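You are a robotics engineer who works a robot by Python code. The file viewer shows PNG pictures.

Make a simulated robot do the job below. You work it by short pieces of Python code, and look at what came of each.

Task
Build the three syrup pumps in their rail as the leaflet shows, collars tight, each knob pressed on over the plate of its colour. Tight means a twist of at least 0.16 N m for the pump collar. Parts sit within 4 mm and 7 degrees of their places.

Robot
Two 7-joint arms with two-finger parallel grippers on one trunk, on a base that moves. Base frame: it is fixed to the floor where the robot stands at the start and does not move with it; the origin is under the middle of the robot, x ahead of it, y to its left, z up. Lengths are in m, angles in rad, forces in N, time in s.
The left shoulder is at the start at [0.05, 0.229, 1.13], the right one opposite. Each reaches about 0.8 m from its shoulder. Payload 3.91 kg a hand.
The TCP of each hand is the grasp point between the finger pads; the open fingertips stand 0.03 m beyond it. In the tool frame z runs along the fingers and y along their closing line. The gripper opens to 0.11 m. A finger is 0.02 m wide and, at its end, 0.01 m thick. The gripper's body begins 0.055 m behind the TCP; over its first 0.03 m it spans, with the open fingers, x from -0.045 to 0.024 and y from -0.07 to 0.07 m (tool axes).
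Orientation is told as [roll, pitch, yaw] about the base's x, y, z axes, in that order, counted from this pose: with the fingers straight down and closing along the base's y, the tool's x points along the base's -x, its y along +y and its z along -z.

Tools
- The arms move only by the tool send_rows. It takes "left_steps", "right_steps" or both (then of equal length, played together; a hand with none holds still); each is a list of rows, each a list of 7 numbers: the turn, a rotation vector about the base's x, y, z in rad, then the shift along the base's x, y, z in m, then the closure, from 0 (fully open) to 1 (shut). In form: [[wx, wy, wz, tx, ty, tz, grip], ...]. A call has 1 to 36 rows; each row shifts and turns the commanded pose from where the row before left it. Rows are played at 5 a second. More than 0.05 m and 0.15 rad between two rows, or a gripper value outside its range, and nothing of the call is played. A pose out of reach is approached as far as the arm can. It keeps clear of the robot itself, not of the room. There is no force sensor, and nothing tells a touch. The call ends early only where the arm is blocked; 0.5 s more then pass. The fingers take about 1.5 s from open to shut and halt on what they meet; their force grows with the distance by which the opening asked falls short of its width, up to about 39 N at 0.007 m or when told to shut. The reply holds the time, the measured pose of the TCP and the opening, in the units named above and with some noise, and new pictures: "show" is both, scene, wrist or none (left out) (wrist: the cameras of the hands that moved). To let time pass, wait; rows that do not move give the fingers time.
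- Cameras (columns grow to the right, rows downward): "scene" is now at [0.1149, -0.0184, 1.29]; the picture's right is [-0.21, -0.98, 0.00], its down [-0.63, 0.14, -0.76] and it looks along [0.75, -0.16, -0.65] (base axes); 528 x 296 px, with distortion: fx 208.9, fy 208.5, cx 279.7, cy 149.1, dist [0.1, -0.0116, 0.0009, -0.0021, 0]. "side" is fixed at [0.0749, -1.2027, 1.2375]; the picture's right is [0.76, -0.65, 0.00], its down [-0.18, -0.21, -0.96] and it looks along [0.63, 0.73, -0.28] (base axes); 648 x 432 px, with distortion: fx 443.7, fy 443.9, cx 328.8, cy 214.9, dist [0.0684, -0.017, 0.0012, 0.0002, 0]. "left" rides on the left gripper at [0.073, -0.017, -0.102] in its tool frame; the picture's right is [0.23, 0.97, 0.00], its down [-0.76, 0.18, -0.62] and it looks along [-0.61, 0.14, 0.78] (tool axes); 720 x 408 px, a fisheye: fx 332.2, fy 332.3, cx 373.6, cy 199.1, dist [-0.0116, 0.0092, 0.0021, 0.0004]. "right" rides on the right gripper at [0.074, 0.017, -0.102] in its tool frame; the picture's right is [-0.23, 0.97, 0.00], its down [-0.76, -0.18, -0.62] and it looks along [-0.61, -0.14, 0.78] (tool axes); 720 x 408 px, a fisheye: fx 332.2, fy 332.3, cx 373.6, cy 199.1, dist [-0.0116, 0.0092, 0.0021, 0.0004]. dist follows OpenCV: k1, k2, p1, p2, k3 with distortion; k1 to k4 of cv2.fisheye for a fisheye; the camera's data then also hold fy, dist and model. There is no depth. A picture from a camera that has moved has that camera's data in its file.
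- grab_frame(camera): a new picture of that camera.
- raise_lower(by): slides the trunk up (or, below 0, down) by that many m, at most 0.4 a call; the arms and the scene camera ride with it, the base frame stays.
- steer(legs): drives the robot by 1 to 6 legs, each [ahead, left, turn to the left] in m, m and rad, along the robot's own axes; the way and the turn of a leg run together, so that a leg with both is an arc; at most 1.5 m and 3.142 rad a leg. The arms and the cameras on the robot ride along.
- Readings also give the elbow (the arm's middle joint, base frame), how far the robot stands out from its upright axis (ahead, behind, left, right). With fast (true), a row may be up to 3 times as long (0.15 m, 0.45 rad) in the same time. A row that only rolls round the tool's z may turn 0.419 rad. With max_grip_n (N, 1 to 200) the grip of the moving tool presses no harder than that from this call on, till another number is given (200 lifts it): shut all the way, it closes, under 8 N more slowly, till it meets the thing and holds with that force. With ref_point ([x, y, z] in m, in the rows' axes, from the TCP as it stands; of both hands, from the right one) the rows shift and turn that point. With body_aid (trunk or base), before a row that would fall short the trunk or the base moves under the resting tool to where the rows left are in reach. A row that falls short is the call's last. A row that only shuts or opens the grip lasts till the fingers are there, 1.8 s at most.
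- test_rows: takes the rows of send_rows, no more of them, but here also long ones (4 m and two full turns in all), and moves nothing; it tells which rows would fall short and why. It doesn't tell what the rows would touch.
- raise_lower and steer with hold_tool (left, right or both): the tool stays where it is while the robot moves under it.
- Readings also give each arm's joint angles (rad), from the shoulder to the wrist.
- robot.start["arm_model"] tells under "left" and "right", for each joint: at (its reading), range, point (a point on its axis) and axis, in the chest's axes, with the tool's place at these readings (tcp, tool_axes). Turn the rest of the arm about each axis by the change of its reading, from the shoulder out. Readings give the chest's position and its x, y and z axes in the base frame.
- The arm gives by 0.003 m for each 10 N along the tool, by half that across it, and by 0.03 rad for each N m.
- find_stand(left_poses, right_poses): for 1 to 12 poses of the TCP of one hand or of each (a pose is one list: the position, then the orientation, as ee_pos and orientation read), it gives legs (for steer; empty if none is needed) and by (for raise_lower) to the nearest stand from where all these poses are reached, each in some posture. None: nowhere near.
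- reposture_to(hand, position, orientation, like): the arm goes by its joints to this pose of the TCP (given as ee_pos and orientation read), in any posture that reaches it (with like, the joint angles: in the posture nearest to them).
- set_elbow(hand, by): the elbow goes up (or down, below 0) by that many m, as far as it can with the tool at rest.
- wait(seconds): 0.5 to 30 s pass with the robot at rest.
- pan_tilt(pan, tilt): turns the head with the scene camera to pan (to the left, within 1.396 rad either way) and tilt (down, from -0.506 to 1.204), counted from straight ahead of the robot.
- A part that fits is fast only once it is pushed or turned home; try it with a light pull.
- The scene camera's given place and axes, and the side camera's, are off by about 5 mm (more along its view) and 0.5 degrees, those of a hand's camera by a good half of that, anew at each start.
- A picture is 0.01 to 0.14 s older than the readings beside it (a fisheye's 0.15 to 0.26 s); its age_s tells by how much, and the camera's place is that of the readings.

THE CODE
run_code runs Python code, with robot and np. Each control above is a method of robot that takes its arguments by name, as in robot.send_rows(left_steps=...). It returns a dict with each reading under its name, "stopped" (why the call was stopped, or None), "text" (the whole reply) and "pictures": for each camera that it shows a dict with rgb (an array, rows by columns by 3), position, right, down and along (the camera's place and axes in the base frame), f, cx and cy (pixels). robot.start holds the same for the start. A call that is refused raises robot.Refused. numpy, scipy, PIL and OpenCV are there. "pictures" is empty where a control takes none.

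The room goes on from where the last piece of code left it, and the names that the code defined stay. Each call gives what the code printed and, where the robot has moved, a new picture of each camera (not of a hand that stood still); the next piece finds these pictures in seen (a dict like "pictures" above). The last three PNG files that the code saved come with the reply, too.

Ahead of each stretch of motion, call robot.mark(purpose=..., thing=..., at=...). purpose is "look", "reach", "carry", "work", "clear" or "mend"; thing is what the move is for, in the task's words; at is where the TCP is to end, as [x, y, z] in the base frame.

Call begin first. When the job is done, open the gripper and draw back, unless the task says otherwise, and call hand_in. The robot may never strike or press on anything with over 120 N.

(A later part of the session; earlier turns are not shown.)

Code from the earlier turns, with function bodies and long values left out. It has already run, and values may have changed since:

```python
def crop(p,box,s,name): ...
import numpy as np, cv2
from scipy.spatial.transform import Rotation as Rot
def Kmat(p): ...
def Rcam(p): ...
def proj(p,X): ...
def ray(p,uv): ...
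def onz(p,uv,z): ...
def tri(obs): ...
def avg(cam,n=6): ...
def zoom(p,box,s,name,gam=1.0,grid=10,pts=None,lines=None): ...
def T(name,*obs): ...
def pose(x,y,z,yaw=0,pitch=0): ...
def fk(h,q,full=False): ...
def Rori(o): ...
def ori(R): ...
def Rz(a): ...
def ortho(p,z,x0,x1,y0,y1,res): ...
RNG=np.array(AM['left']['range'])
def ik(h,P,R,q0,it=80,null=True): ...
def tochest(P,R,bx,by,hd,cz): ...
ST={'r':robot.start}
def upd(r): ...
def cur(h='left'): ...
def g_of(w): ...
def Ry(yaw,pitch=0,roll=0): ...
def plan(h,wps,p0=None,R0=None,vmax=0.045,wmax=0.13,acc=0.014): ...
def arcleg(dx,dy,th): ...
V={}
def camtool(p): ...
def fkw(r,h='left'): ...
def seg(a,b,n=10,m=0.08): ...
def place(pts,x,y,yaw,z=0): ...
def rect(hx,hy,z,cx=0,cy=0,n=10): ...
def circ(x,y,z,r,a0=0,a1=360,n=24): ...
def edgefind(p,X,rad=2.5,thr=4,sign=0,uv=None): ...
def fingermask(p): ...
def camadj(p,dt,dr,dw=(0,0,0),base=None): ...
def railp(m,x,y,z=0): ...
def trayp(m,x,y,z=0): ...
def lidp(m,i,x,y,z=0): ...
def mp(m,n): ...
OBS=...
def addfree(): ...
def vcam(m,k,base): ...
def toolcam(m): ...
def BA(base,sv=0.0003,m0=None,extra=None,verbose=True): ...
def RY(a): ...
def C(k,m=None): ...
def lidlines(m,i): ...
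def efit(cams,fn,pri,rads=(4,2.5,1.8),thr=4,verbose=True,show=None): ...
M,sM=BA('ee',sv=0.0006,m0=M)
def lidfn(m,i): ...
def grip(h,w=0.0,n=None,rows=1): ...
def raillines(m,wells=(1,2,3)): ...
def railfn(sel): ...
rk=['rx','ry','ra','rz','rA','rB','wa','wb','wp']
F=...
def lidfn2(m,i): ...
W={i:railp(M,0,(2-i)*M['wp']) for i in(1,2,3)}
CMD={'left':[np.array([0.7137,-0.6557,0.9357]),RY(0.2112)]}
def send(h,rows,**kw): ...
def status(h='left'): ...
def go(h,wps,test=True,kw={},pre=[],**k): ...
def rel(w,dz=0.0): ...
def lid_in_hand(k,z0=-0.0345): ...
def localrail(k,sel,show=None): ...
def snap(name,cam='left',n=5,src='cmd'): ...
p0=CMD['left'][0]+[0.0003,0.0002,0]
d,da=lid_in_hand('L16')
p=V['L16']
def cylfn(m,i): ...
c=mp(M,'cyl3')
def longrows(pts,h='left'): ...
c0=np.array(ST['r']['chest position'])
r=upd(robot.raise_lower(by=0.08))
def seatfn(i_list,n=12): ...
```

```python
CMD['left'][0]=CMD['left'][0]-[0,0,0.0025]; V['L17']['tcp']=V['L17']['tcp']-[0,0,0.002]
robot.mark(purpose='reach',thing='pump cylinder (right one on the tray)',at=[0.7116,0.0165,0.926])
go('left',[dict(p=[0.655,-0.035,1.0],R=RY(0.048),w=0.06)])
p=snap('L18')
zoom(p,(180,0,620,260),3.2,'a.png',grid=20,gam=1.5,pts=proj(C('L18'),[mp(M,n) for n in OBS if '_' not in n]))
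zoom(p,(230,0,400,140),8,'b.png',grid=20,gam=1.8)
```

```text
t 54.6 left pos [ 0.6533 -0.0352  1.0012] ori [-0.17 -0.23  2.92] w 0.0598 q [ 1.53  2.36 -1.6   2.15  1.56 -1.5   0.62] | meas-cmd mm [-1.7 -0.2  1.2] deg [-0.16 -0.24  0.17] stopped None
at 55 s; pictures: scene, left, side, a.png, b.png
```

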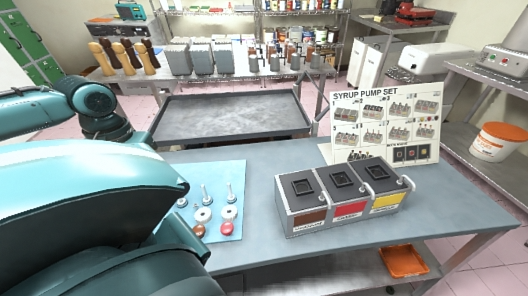

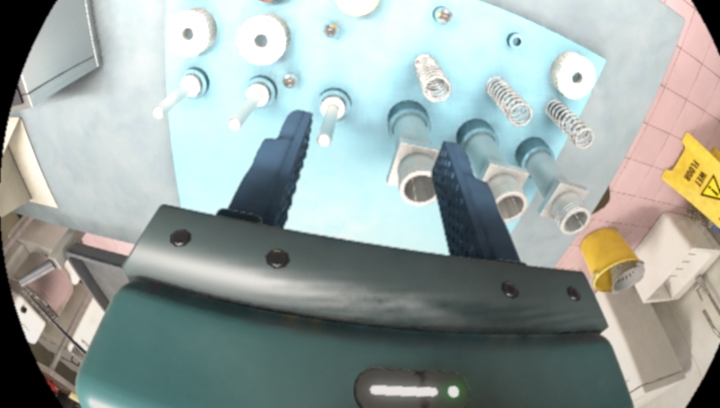

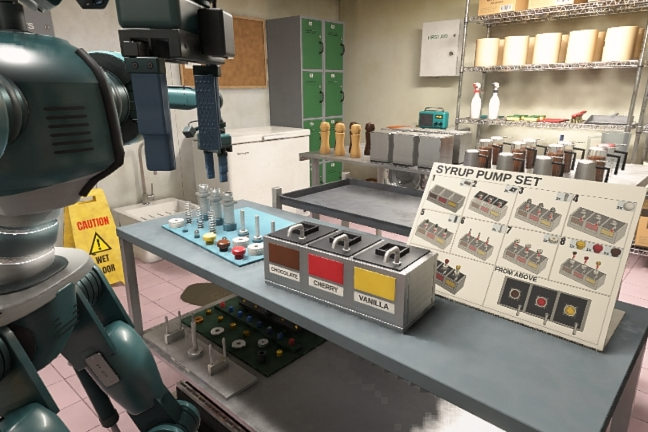

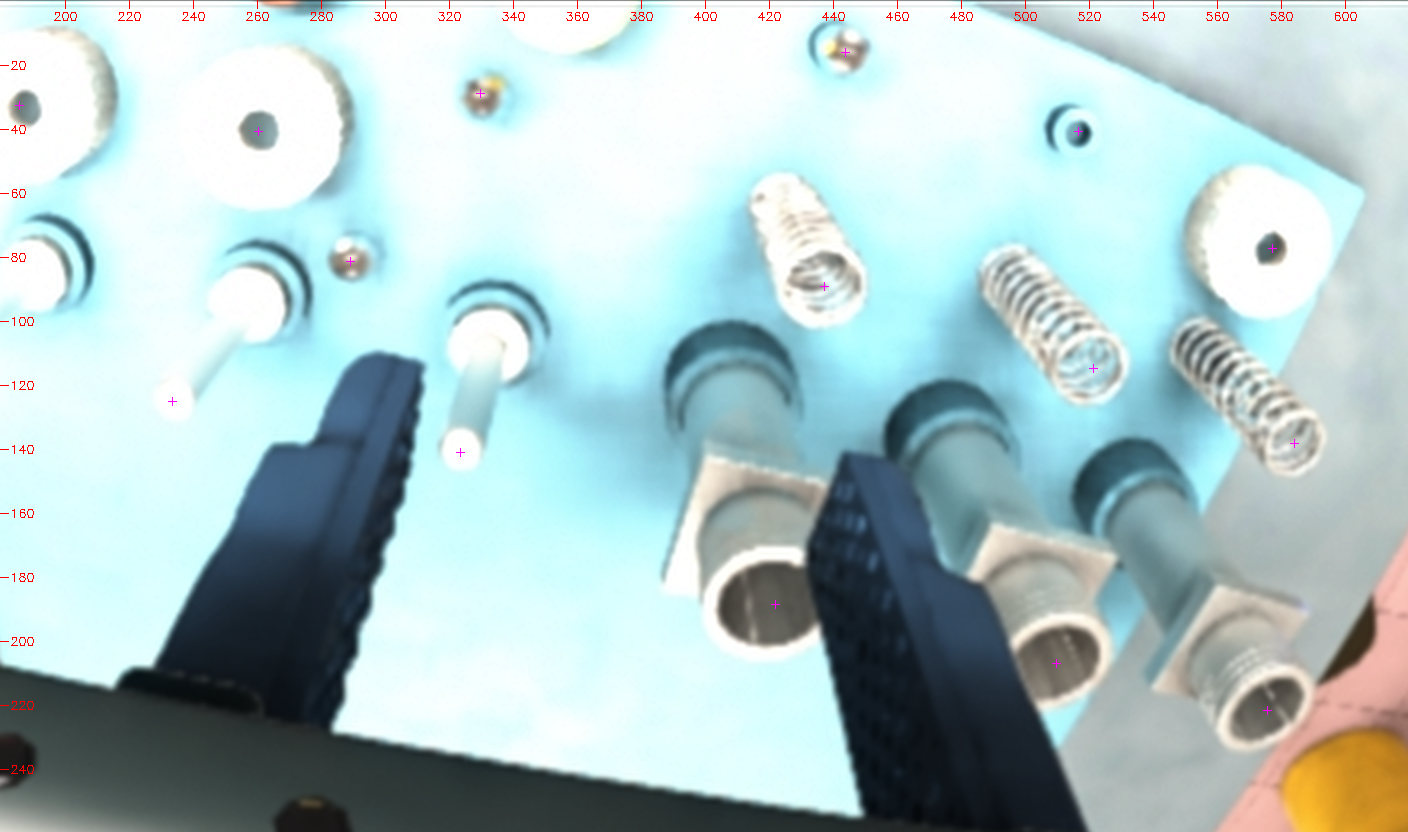

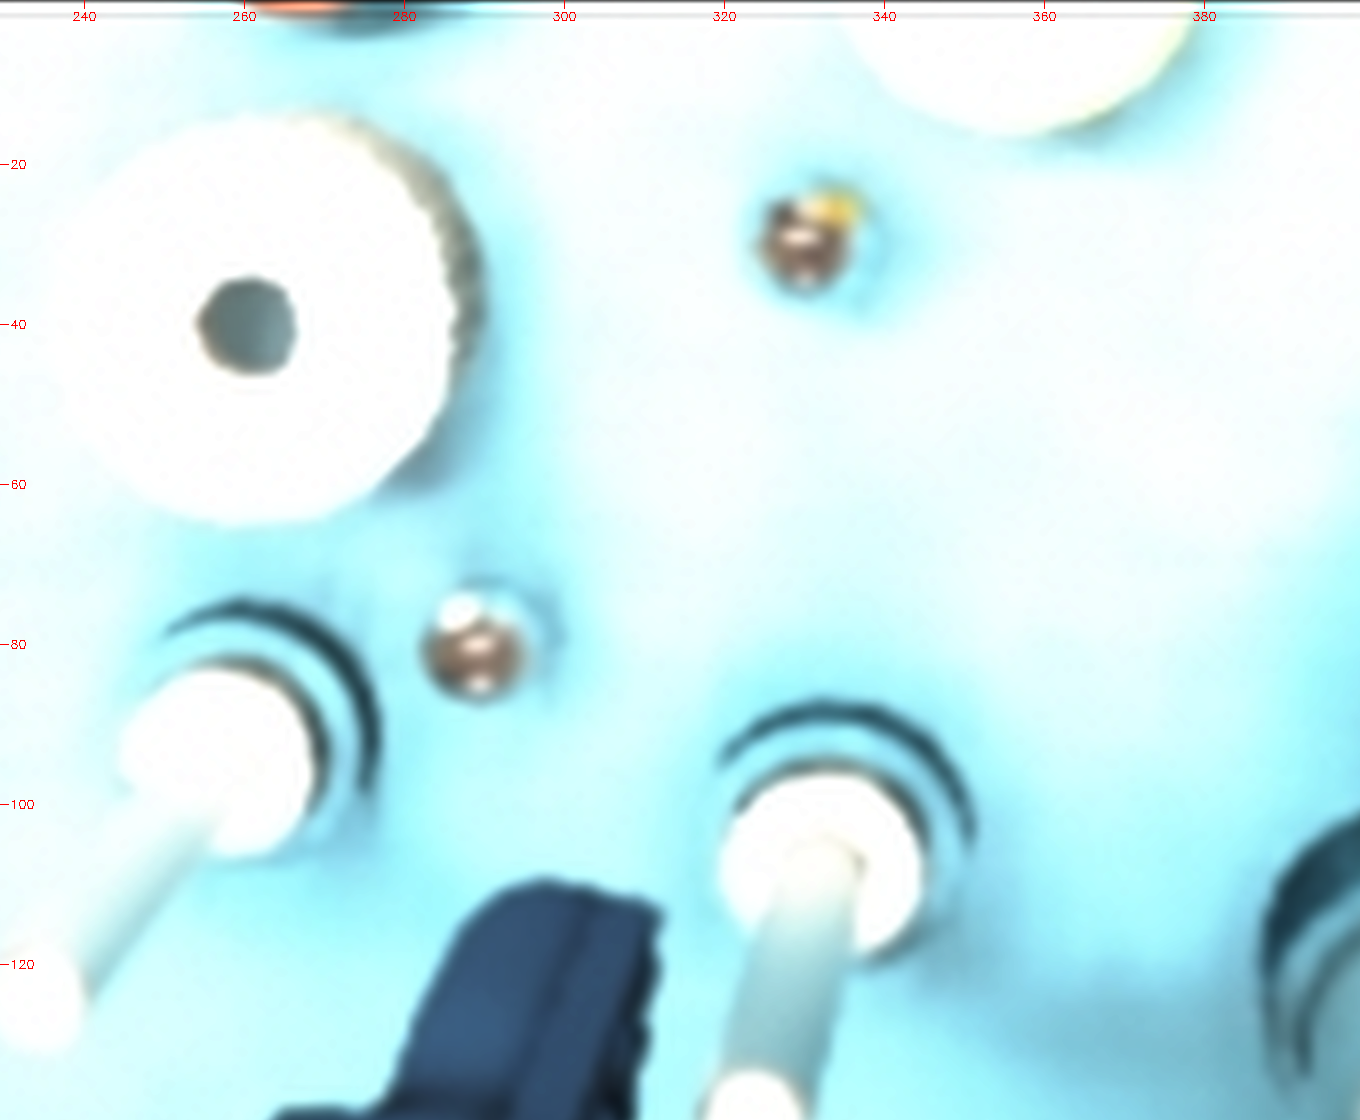

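```python
CY={}
def cylfn(m,i):
    out=[circ(m['x'],m['y'],m['z'],m['ro']),circ(m['x'],m['y'],m['z'],m['ri'])]
    r=rect(m['fh'],m['fh'],0,n=8); out+=[place(r[k],m['x'],m['y'],m['a'],m['z']-m['fd']) for k in ('FR' if i==0 else 'F')]
    return out
for j in (3,2,1):
    c=mp(M,'cyl%d'%j)
    CY[j]=efit([C('L18'),C('L3')],cylfn,dict(x=(c[0],.002),y=(c[1],.002),z=(0.9135,.002),ro=(.016,.001),ri=(.012,.001),fh=(.020,.001),a=(.048,.05),fd=(0.026,.002)),rads=(2,1.5,1.2),show='c%d.png'%j)
```

```text
x=0.7115(0.1) y=0.0162(0.2) z=0.9140(0.2) ro=0.0162(0.1) ri=0.0120(0.1) fh=0.0202(0.2) a=0.0379(9.6) fd=0.0263(0.7) | n 91 med 0.24
x=0.7080(0.1) y=0.0915(0.4) z=0.9140(0.3) ro=0.0160(0.1) ri=0.0118(0.1) fh=0.0202(0.3) a=0.0396(11.6) fd=0.0272(0.7) | n 71 med 0.19
x=0.7041(0.2) y=0.1661(0.3) z=0.9145(0.3) ro=0.0162(0.1) ri=0.0117(0.1) fh=0.0203(0.3) a=0.0472(10.9) fd=0.0259(0.4) | n 113 med 0.20
at 55 s; pictures: c3.png, c2.png, c1.png
```

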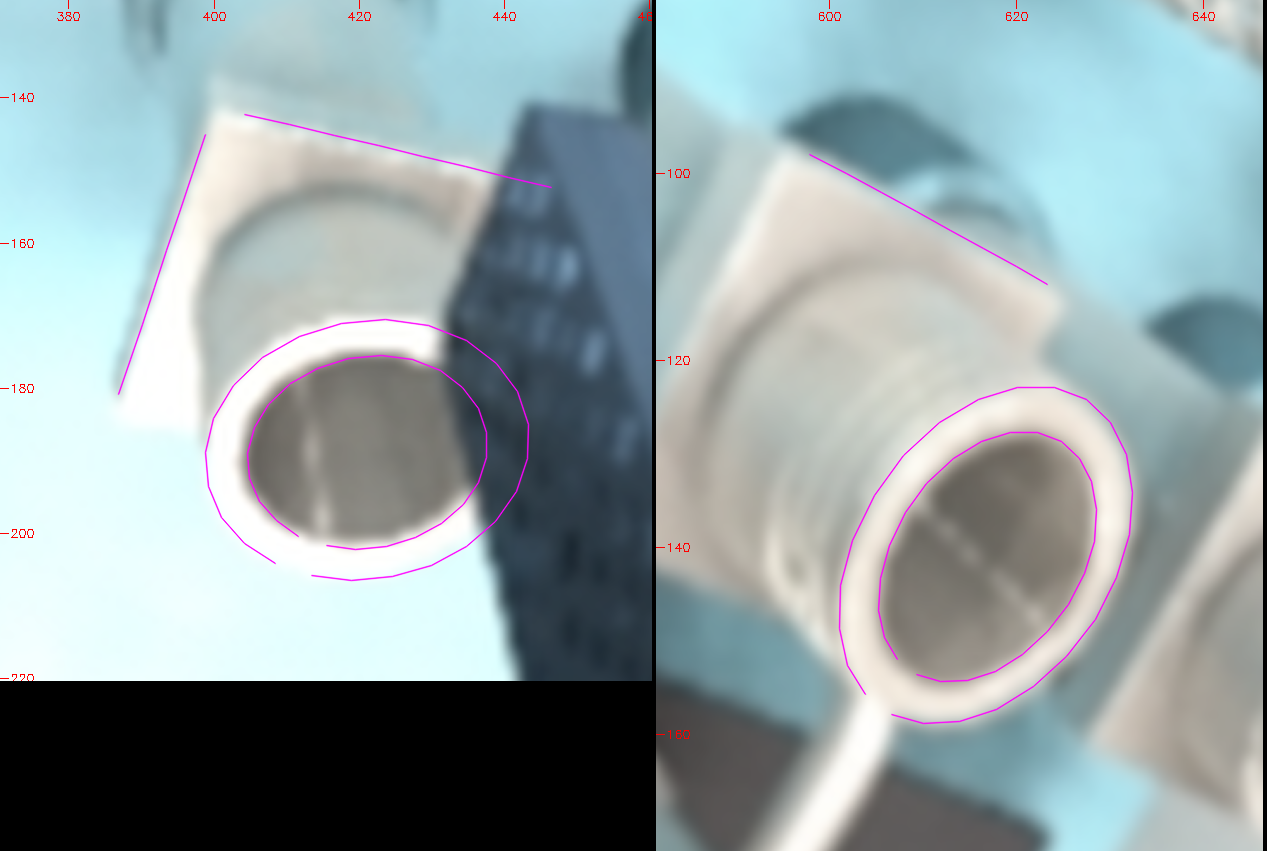

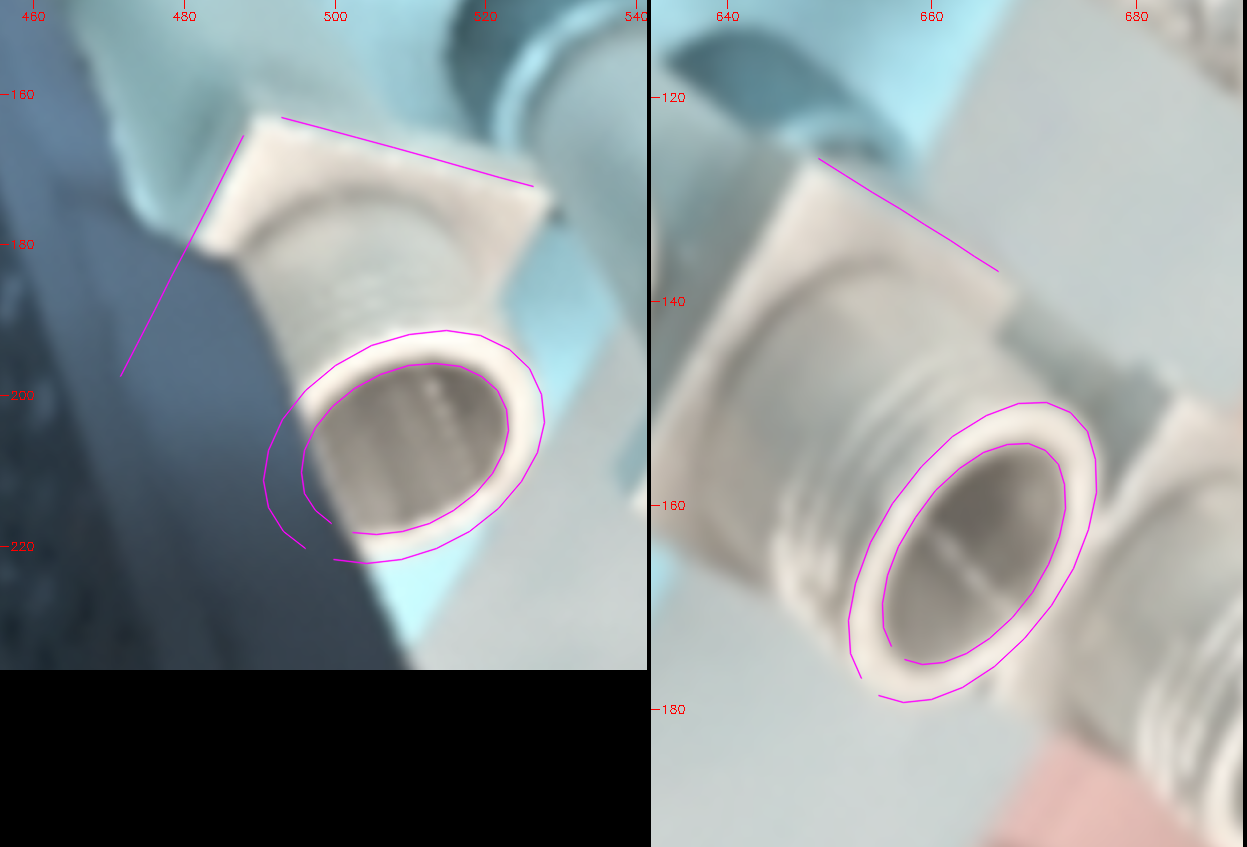

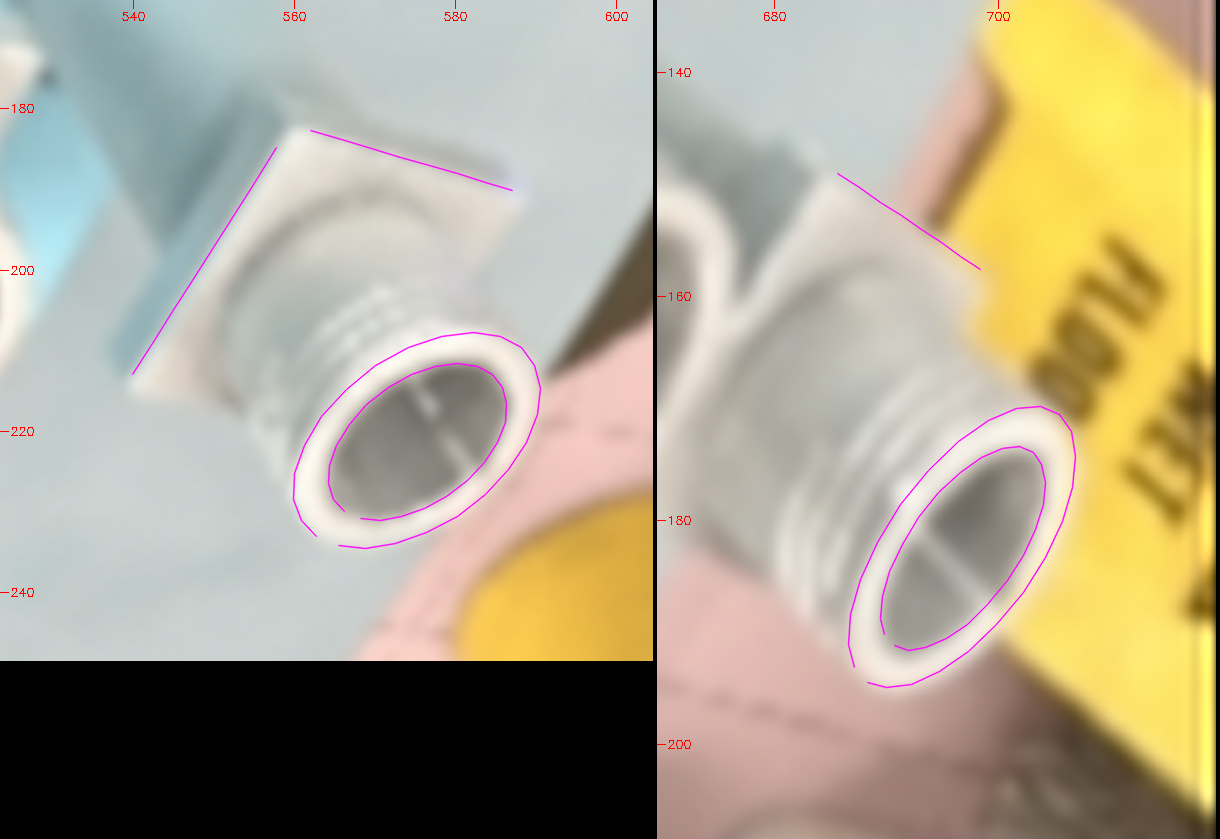

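```python
def cyl_in_hand(k,z0=-0.014,show=None,rads=(5,2.5,1.5)):
    p=V[k]['tcp']; R=V[k]['Rt']; a=ori(R)[2]
    def fn(m,i):
        out=[circ(m['x'],m['y'],m['z'],m['ro'],n=36),circ(m['x'],m['y'],m['z'],m['ri'],n=36)]
        r=rect(m['fh'],m['fh'],0,n=12); return out+[place(r[k],m['x'],m['y'],m['a'],m['z']-m['fd']) for k in 'F']
    g=efit([C(k)],fn,dict(x=(p[0],.003),y=(p[1],.003),a=(a,.03),z=(p[2]+z0,.002),ro=(.016,.0002),ri=(.012,.0002),fh=(.0202,.0002),fd=(.0262,.0005)),rads=rads,show=show)
    d=Rz(-a)@(np.array([g['x'],g['y'],g['z']])-p); print('cyl in hand',d,'yaw',round(g['a']-a,4)); return d,g['a']-a
c=CY[3]
go('left',[dict(p=[c['x'],c['y'],0.975],R=RY(0.046),w=0.054,b=0.02),dict(p=[c['x'],c['y'],0.928],v=0.012)])
snap('L19'); d,da=cyl_in_hand('L19',show='a.png')
```

```text
t 56.9 left pos [0.711  0.0158 0.9299] ori [-0.23 -0.06  2.81] w 0.0538 q [ 1.55  2.21 -1.83  1.8   1.52 -1.3   0.43] | meas-cmd mm [-0.5 -0.4  1.9] deg [-0.23 -0.07  0.17] stopped None
x=0.7116(0.5) y=0.0161(0.1) a=0.0452(6.8) z=0.9128(0.8) ro=0.0158(0.1) ri=0.0123(0.1) fh=0.0201(0.2) fd=0.0261(0.4) | n 84 med 0.26
cyl in hand [ 0.0002 -0.     -0.0155] yaw -0.0043
at 57 s; pictures: scene, left, side, a.png
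```

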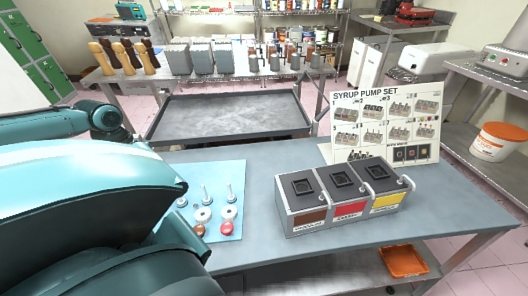

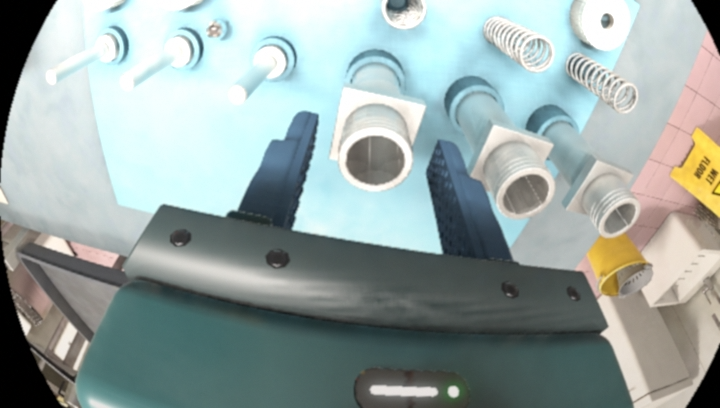

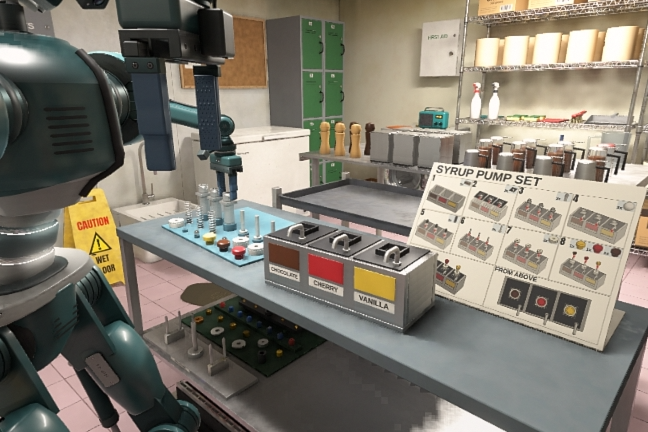

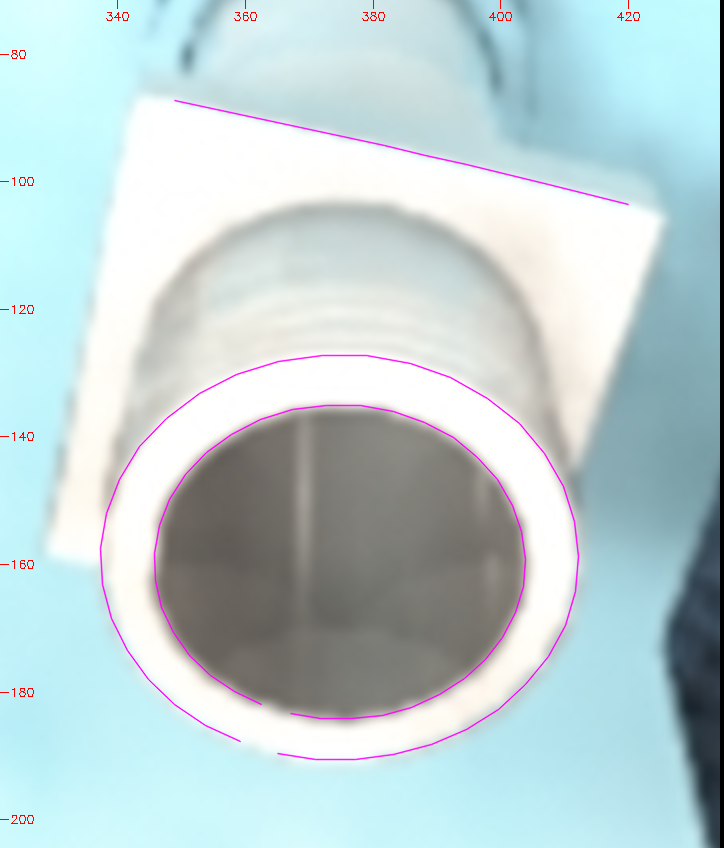

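```python
grip('left',0.0,n=30); snap('L20'); d,da=cyl_in_hand('L20',z0=-0.015)
assert 0.028<ST['r']['left_width']<0.035
ra=0.2115
tgt=W[3]-Rz(ra)@[d[0],d[1],0]
robot.mark(purpose='carry',thing='pump cylinder into the vanilla lid',at=[*tgt[:2],0.956])
p0=CMD['left'][0]
go('left',[dict(p=[p0[0],p0[1],0.96],v=0.015,b=0),dict(p=[p0[0],p0[1],1.06],b=0.05),dict(p=[0.695,-0.40,1.09],R=RY(0.19),b=0.1),dict(p=[*tgt[:2],1.09],R=RY(ra-da),b=0.02),dict(p=[*tgt[:2],1.066],v=0.01)],acc=0.01)
p=snap('L21'); d,da=cyl_in_hand('L21',z0=-0.015)
t=p['tcp']; Rt=p['Rt']
ls=[proj(C('L21'),l) for l in [circ(*W[3][:2],0.9092,0.0165)]+[place(s,*W[3][:2],ra,0.921) for s in rect(.0248,.0248,0).values()]]
zoom(p,(290,0,470,200),5.5,'a.png',grid=20,lines=ls)
zoom(snap('sd8','side'),(350,150,440,275),8,'b.png')
```

```text
t 58.2 left pos [0.711  0.0155 0.9298] ori [-0.34 -0.17  2.81] w 0.0316 q [ 1.55  2.21 -1.83  1.8   1.52 -1.3   0.43] | meas-cmd mm [-0.5 -0.7  1.8] deg [-0.34 -0.19  0.17] stopped None
x=0.7116(0.5) y=0.0160(0.1) a=0.0427(6.7) z=0.9128(0.8) ro=0.0159(0.1) ri=0.0123(0.1) fh=0.0201(0.2) fd=0.0261(0.4) | n 62 med 0.17
cyl in hand [ 0.0002 -0.     -0.0156] yaw -0.0068
t 63.7 left pos [ 0.7127 -0.6553  1.0672] ori [-0.17 -0.11 12.61] w 0.0316 q [ 1.6   0.27 -1.4   0.86  1.48 -1.72  1.59] | meas-cmd mm [0.  0.5 1.2] deg [-0.14 -0.15  0.1 ] stopped None
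x=0.7129(0.4) y=-0.6555(0.2) a=0.2140(6.6) z=1.0507(0.8) ro=0.0159(0.1) ri=0.0122(0.1) fh=0.0202(0.2) fd=0.0261(0.4) | n 59 med 0.16
cyl in hand [ 0.0003  0.0001 -0.0155] yaw -0.006
at 64 s; pictures: scene, left, side, a.png, b.png
```

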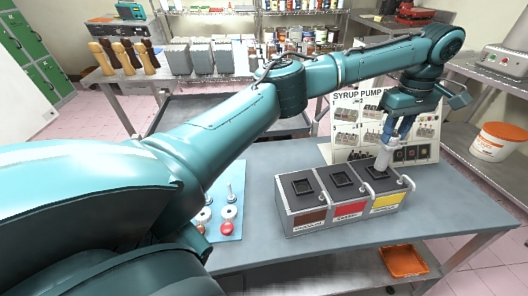

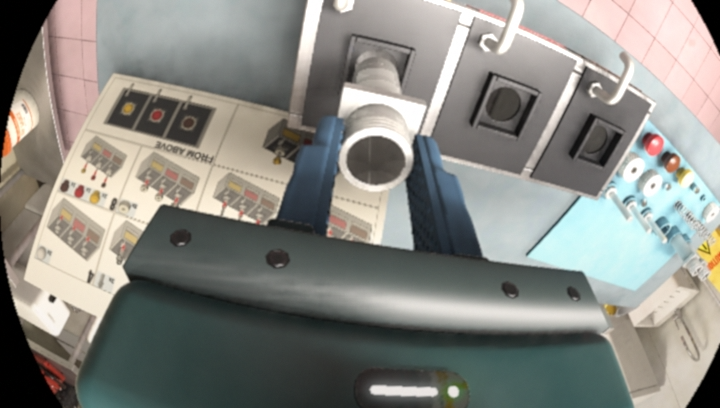

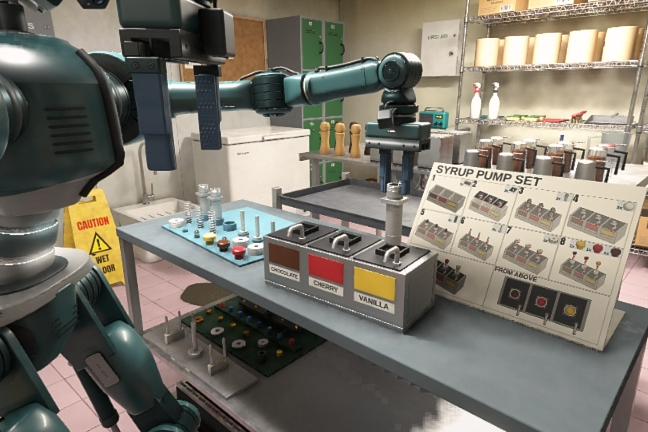

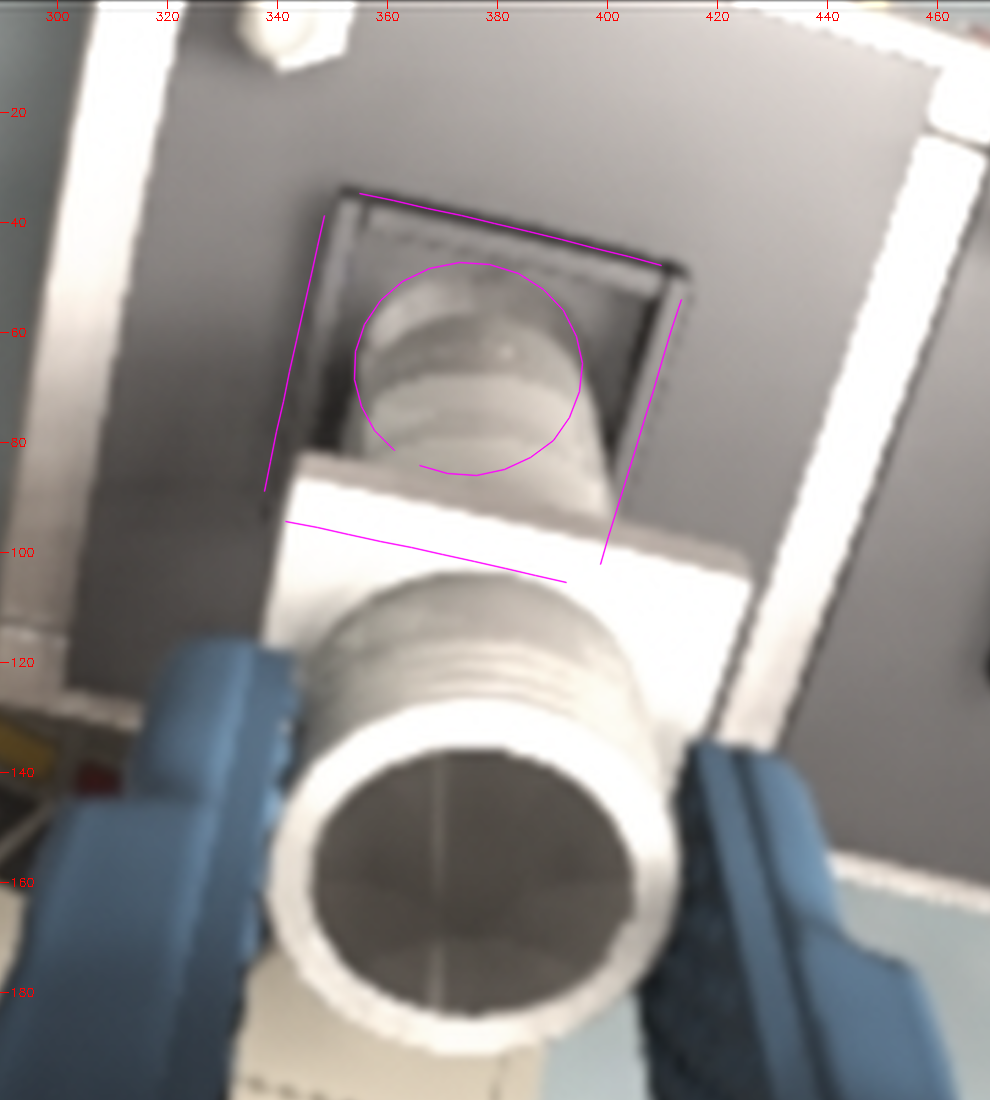

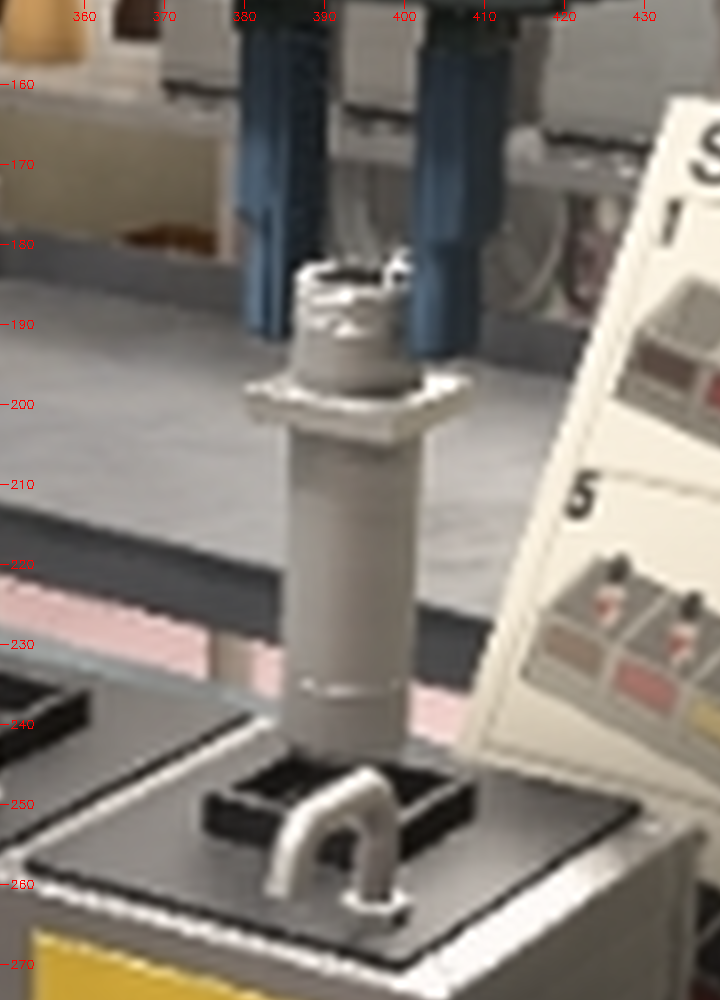

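```python
def seatfit(k,wells,show=None,rads=(3,2,1.5)):
    f=efit([C(k)],seatfn(wells),{q:(F[q],(0.003 if q!='rz' else 0.0008) if q!='ra' else 0.01) for q in rk[:4]},rads=rads,show=show); return dict(F,**f)
f=seatfit('L21',[2,3],show='a.png'); w=railp(f,0,-F['wp']); print('well',w)
p=V['L21']; top=p['tcp']+Rz(0.22)@d
g=efit([C('L21')],lambda m,i:[circ(m['x'],m['y'],top[2]-0.120,m['r'],110,290,16)],dict(x=(top[0],.002),y=(top[1],.002),r=(.0145,.0008)),rads=(3,2,1.5),thr=2,show='b.png'); print(top)
h=efit([C('L21')],lambda m,i:[circ(m['x'],m['y'],0.9092,m['r'],130,290,16)],dict(x=(w[0],.002),y=(w[1],.002),r=(.0168,.0005)),rads=(2,1.5),thr=2,show='c.png')
# lid holes seen earlier
for k,j in [('L17',1),('L17',2),('L21',2)]:
    efit([C(k)],lambda m,i:[circ(m['x'],m['y'],0.9092,m['r'],-100,60,16)],dict(x=(W[j][0],.002),y=(W[j][1],.002),r=(.0168,.0005)),rads=(2,1.5),thr=2); print(W[j])
```

```text
rx=0.6902(0.1) ry=-0.5415(0.1) ra=0.2109(1.4) rz=0.9044(0.3) | n 68 med 0.24
well [ 0.7145 -0.6547  0.9044]
x=0.7148(0.3) y=-0.6541(0.2) r=0.0165(0.2) | n 15 med 0.16
[ 0.7129 -0.6555  1.0507]
x=0.7142(0.4) y=-0.6538(0.3) r=0.0174(0.3) | n 13 med 0.21
x=0.6644(0.3) y=-0.4281(0.2) r=0.0169(0.2) | n 16 med 0.14
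[ 0.6644 -0.4294  0.9067]
x=0.6889(0.3) y=-0.5430(0.2) r=0.0172(0.2) | n 15 med 0.06
[ 0.6887 -0.5426  0.9067]
x=0.6894(0.4) y=-0.5423(0.2) r=0.0166(0.3) | n 16 med 0.26
[ 0.6887 -0.5426  0.9067]
at 64 s; pictures: a.png, b.png, c.png
```

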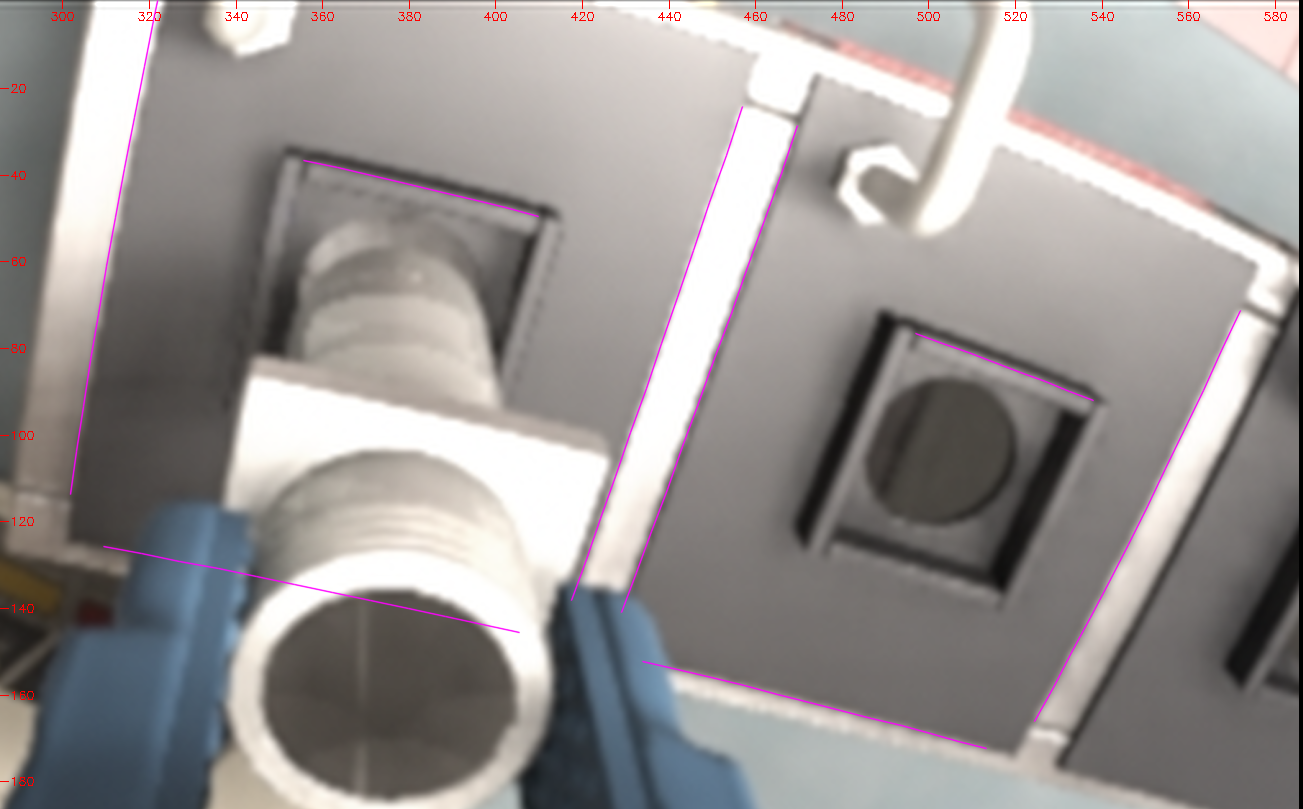

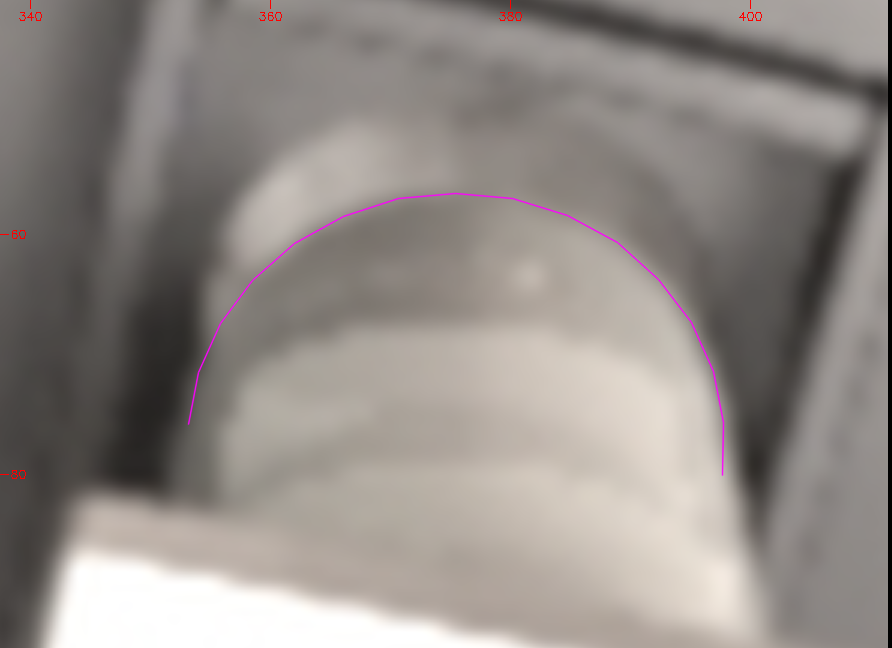

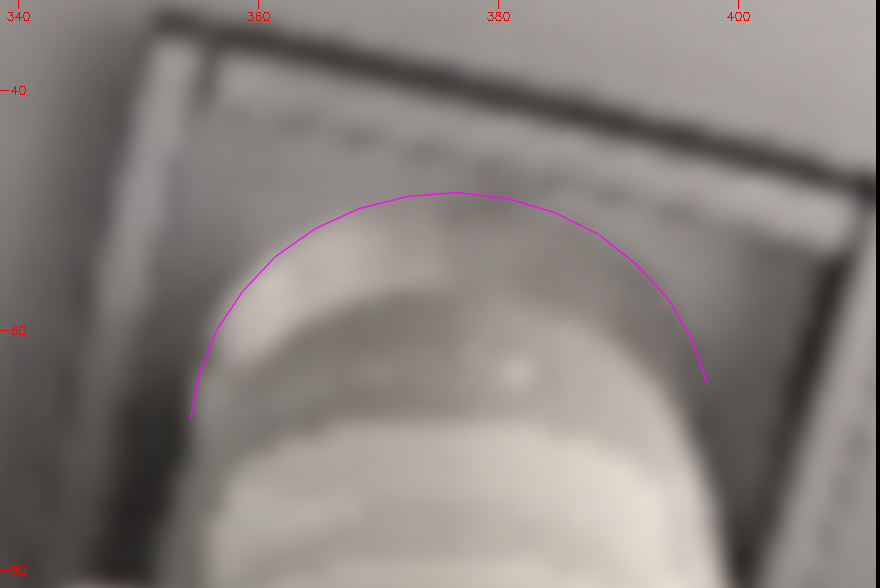

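```python
p0=CMD['left'][0].copy()
go('left',[dict(p=[p0[0],p0[1],1.036],v=0.007)],test=False)
p=snap('L22'); d,da=cyl_in_hand('L22',z0=-0.015)
f=seatfit('L22',[2,3]); print('well',railp(f,0,-F['wp']))
zoom(p,(290,0,470,200),5.5,'a.png',grid=20)
```

```text
t 65.1 left pos [ 0.7108 -0.6565  1.0379] ori [-0.17 -0.11 12.61] w 0.0316 q [ 1.55  0.28 -1.41  0.88  1.45 -1.67  1.6 ] | meas-cmd mm [-1.9 -0.7  1.9] deg [-0.14 -0.15  0.1 ] stopped None
x=0.7125(0.4) y=-0.6558(0.2) a=0.2141(6.6) z=1.0209(0.8) ro=0.0159(0.1) ri=0.0122(0.1) fh=0.0202(0.2) fd=0.0261(0.4) | n 59 med 0.15
cyl in hand [ 0.0002  0.0001 -0.0155] yaw -0.006
rx=0.6887(0.1) ry=-0.5420(0.1) ra=0.2092(1.3) rz=0.9030(0.2) | n 59 med 0.25
well [ 0.7127 -0.6553  0.903 ]
at 65 s; pictures: scene, left, side, a.png
```

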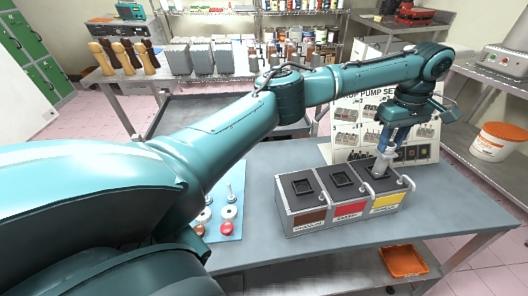

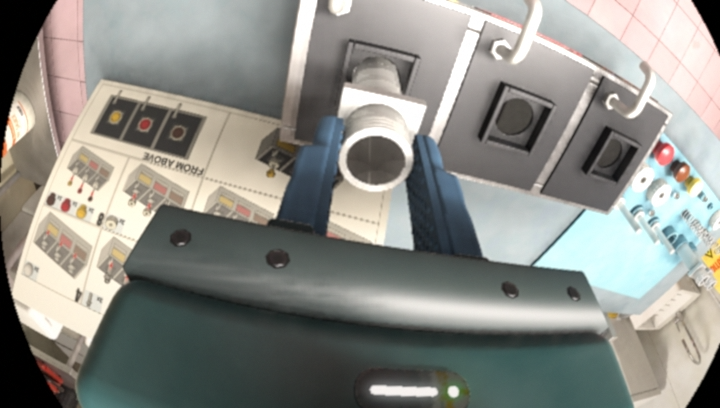

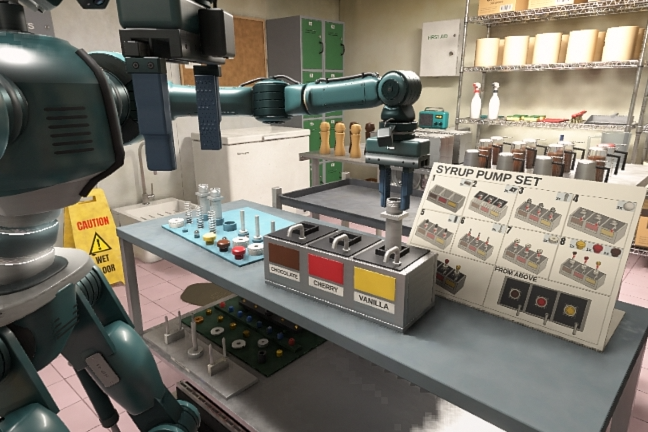

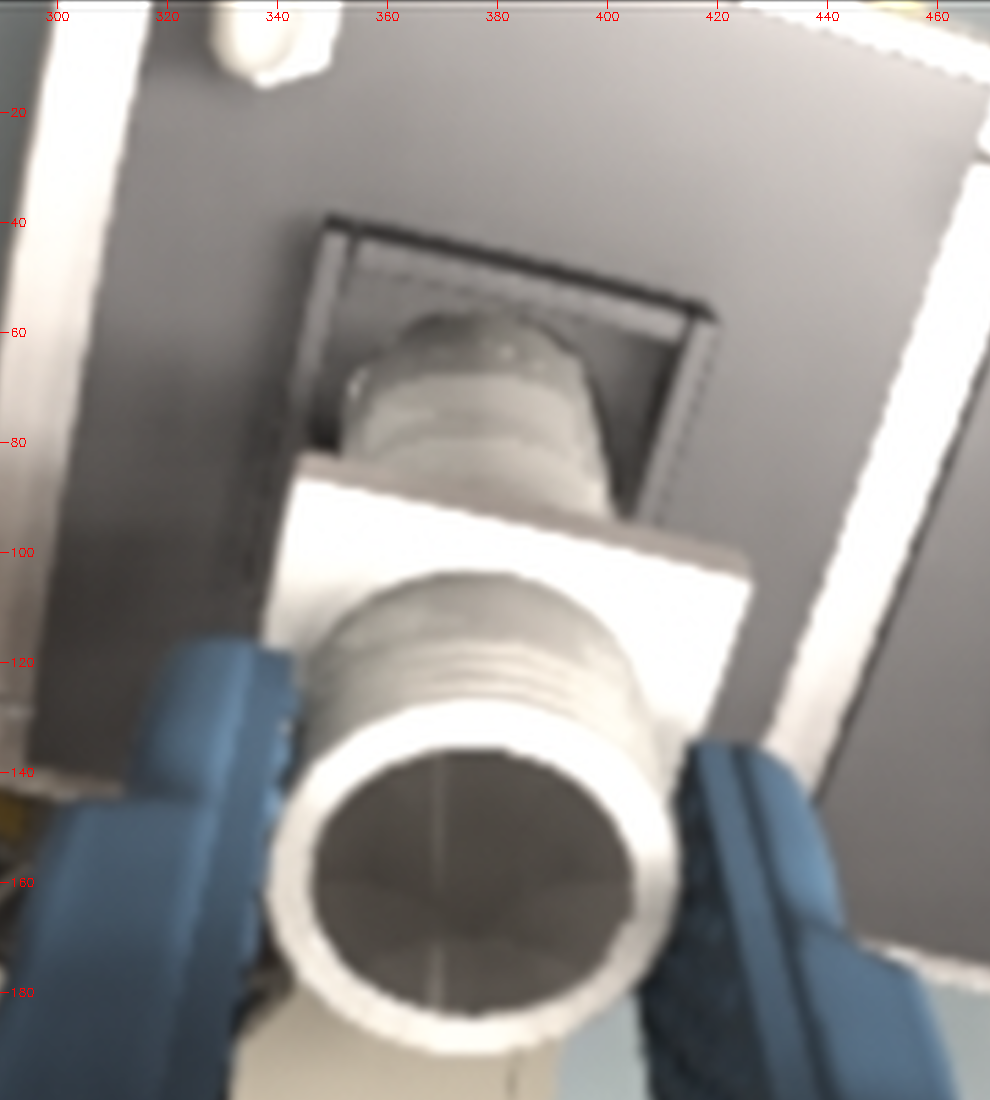

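```python
CMD['left'][0]=CMD['left'][0]+[0,0,0.0017]
p0=CMD['left'][0].copy()
go('left',[dict(p=[p0[0],p0[1],1.024],v=0.007)],test=False)
assert cur()[0][2]-CMD['left'][0][2]<0.004
go('left',[dict(p=[p0[0]+0.0004,p0[1]+0.0002,0.972],v=0.012)],test=False)
p=snap('L23'); d,da=cyl_in_hand('L23',z0=-0.015)
f=seatfit('L23',[2,3],show='b.png'); print('well',railp(f,0,-F['wp']))
zoom(p,(290,30,470,200),6,'a.png',grid=20)
```

```text
t 66.1 left pos [ 0.7115 -0.657   1.025 ] ori [-0.17 -0.11 12.61] w 0.0316 q [ 1.52  0.28 -1.41  0.88  1.44 -1.65  1.6 ] | meas-cmd mm [-1.2 -1.2  1. ] deg [-0.14 -0.15  0.1 ] stopped None
t 67.6 left pos [ 0.7118 -0.6538  0.9703] ori [-0.17 -0.11 12.61] w 0.0316 q [ 1.43  0.28 -1.42  0.87  1.4  -1.57  1.59] | meas-cmd mm [-1.3  1.8 -1.7] deg [-0.14 -0.15  0.1 ] stopped None
x=0.7129(0.4) y=-0.6551(0.2) a=0.2127(6.6) z=0.9564(0.8) ro=0.0159(0.1) ri=0.0122(0.1) fh=0.0201(0.2) fd=0.0261(0.4) | n 60 med 0.11
cyl in hand [ 0.0002  0.0001 -0.0153] yaw -0.0063
rx=0.6897(0.1) ry=-0.5414(0.1) ra=0.2103(1.1) rz=0.9074(0.1) | n 53 med 0.24
well [ 0.7139 -0.6546  0.9074]
at 68 s; pictures: scene, left, side, b.png, a.png
```

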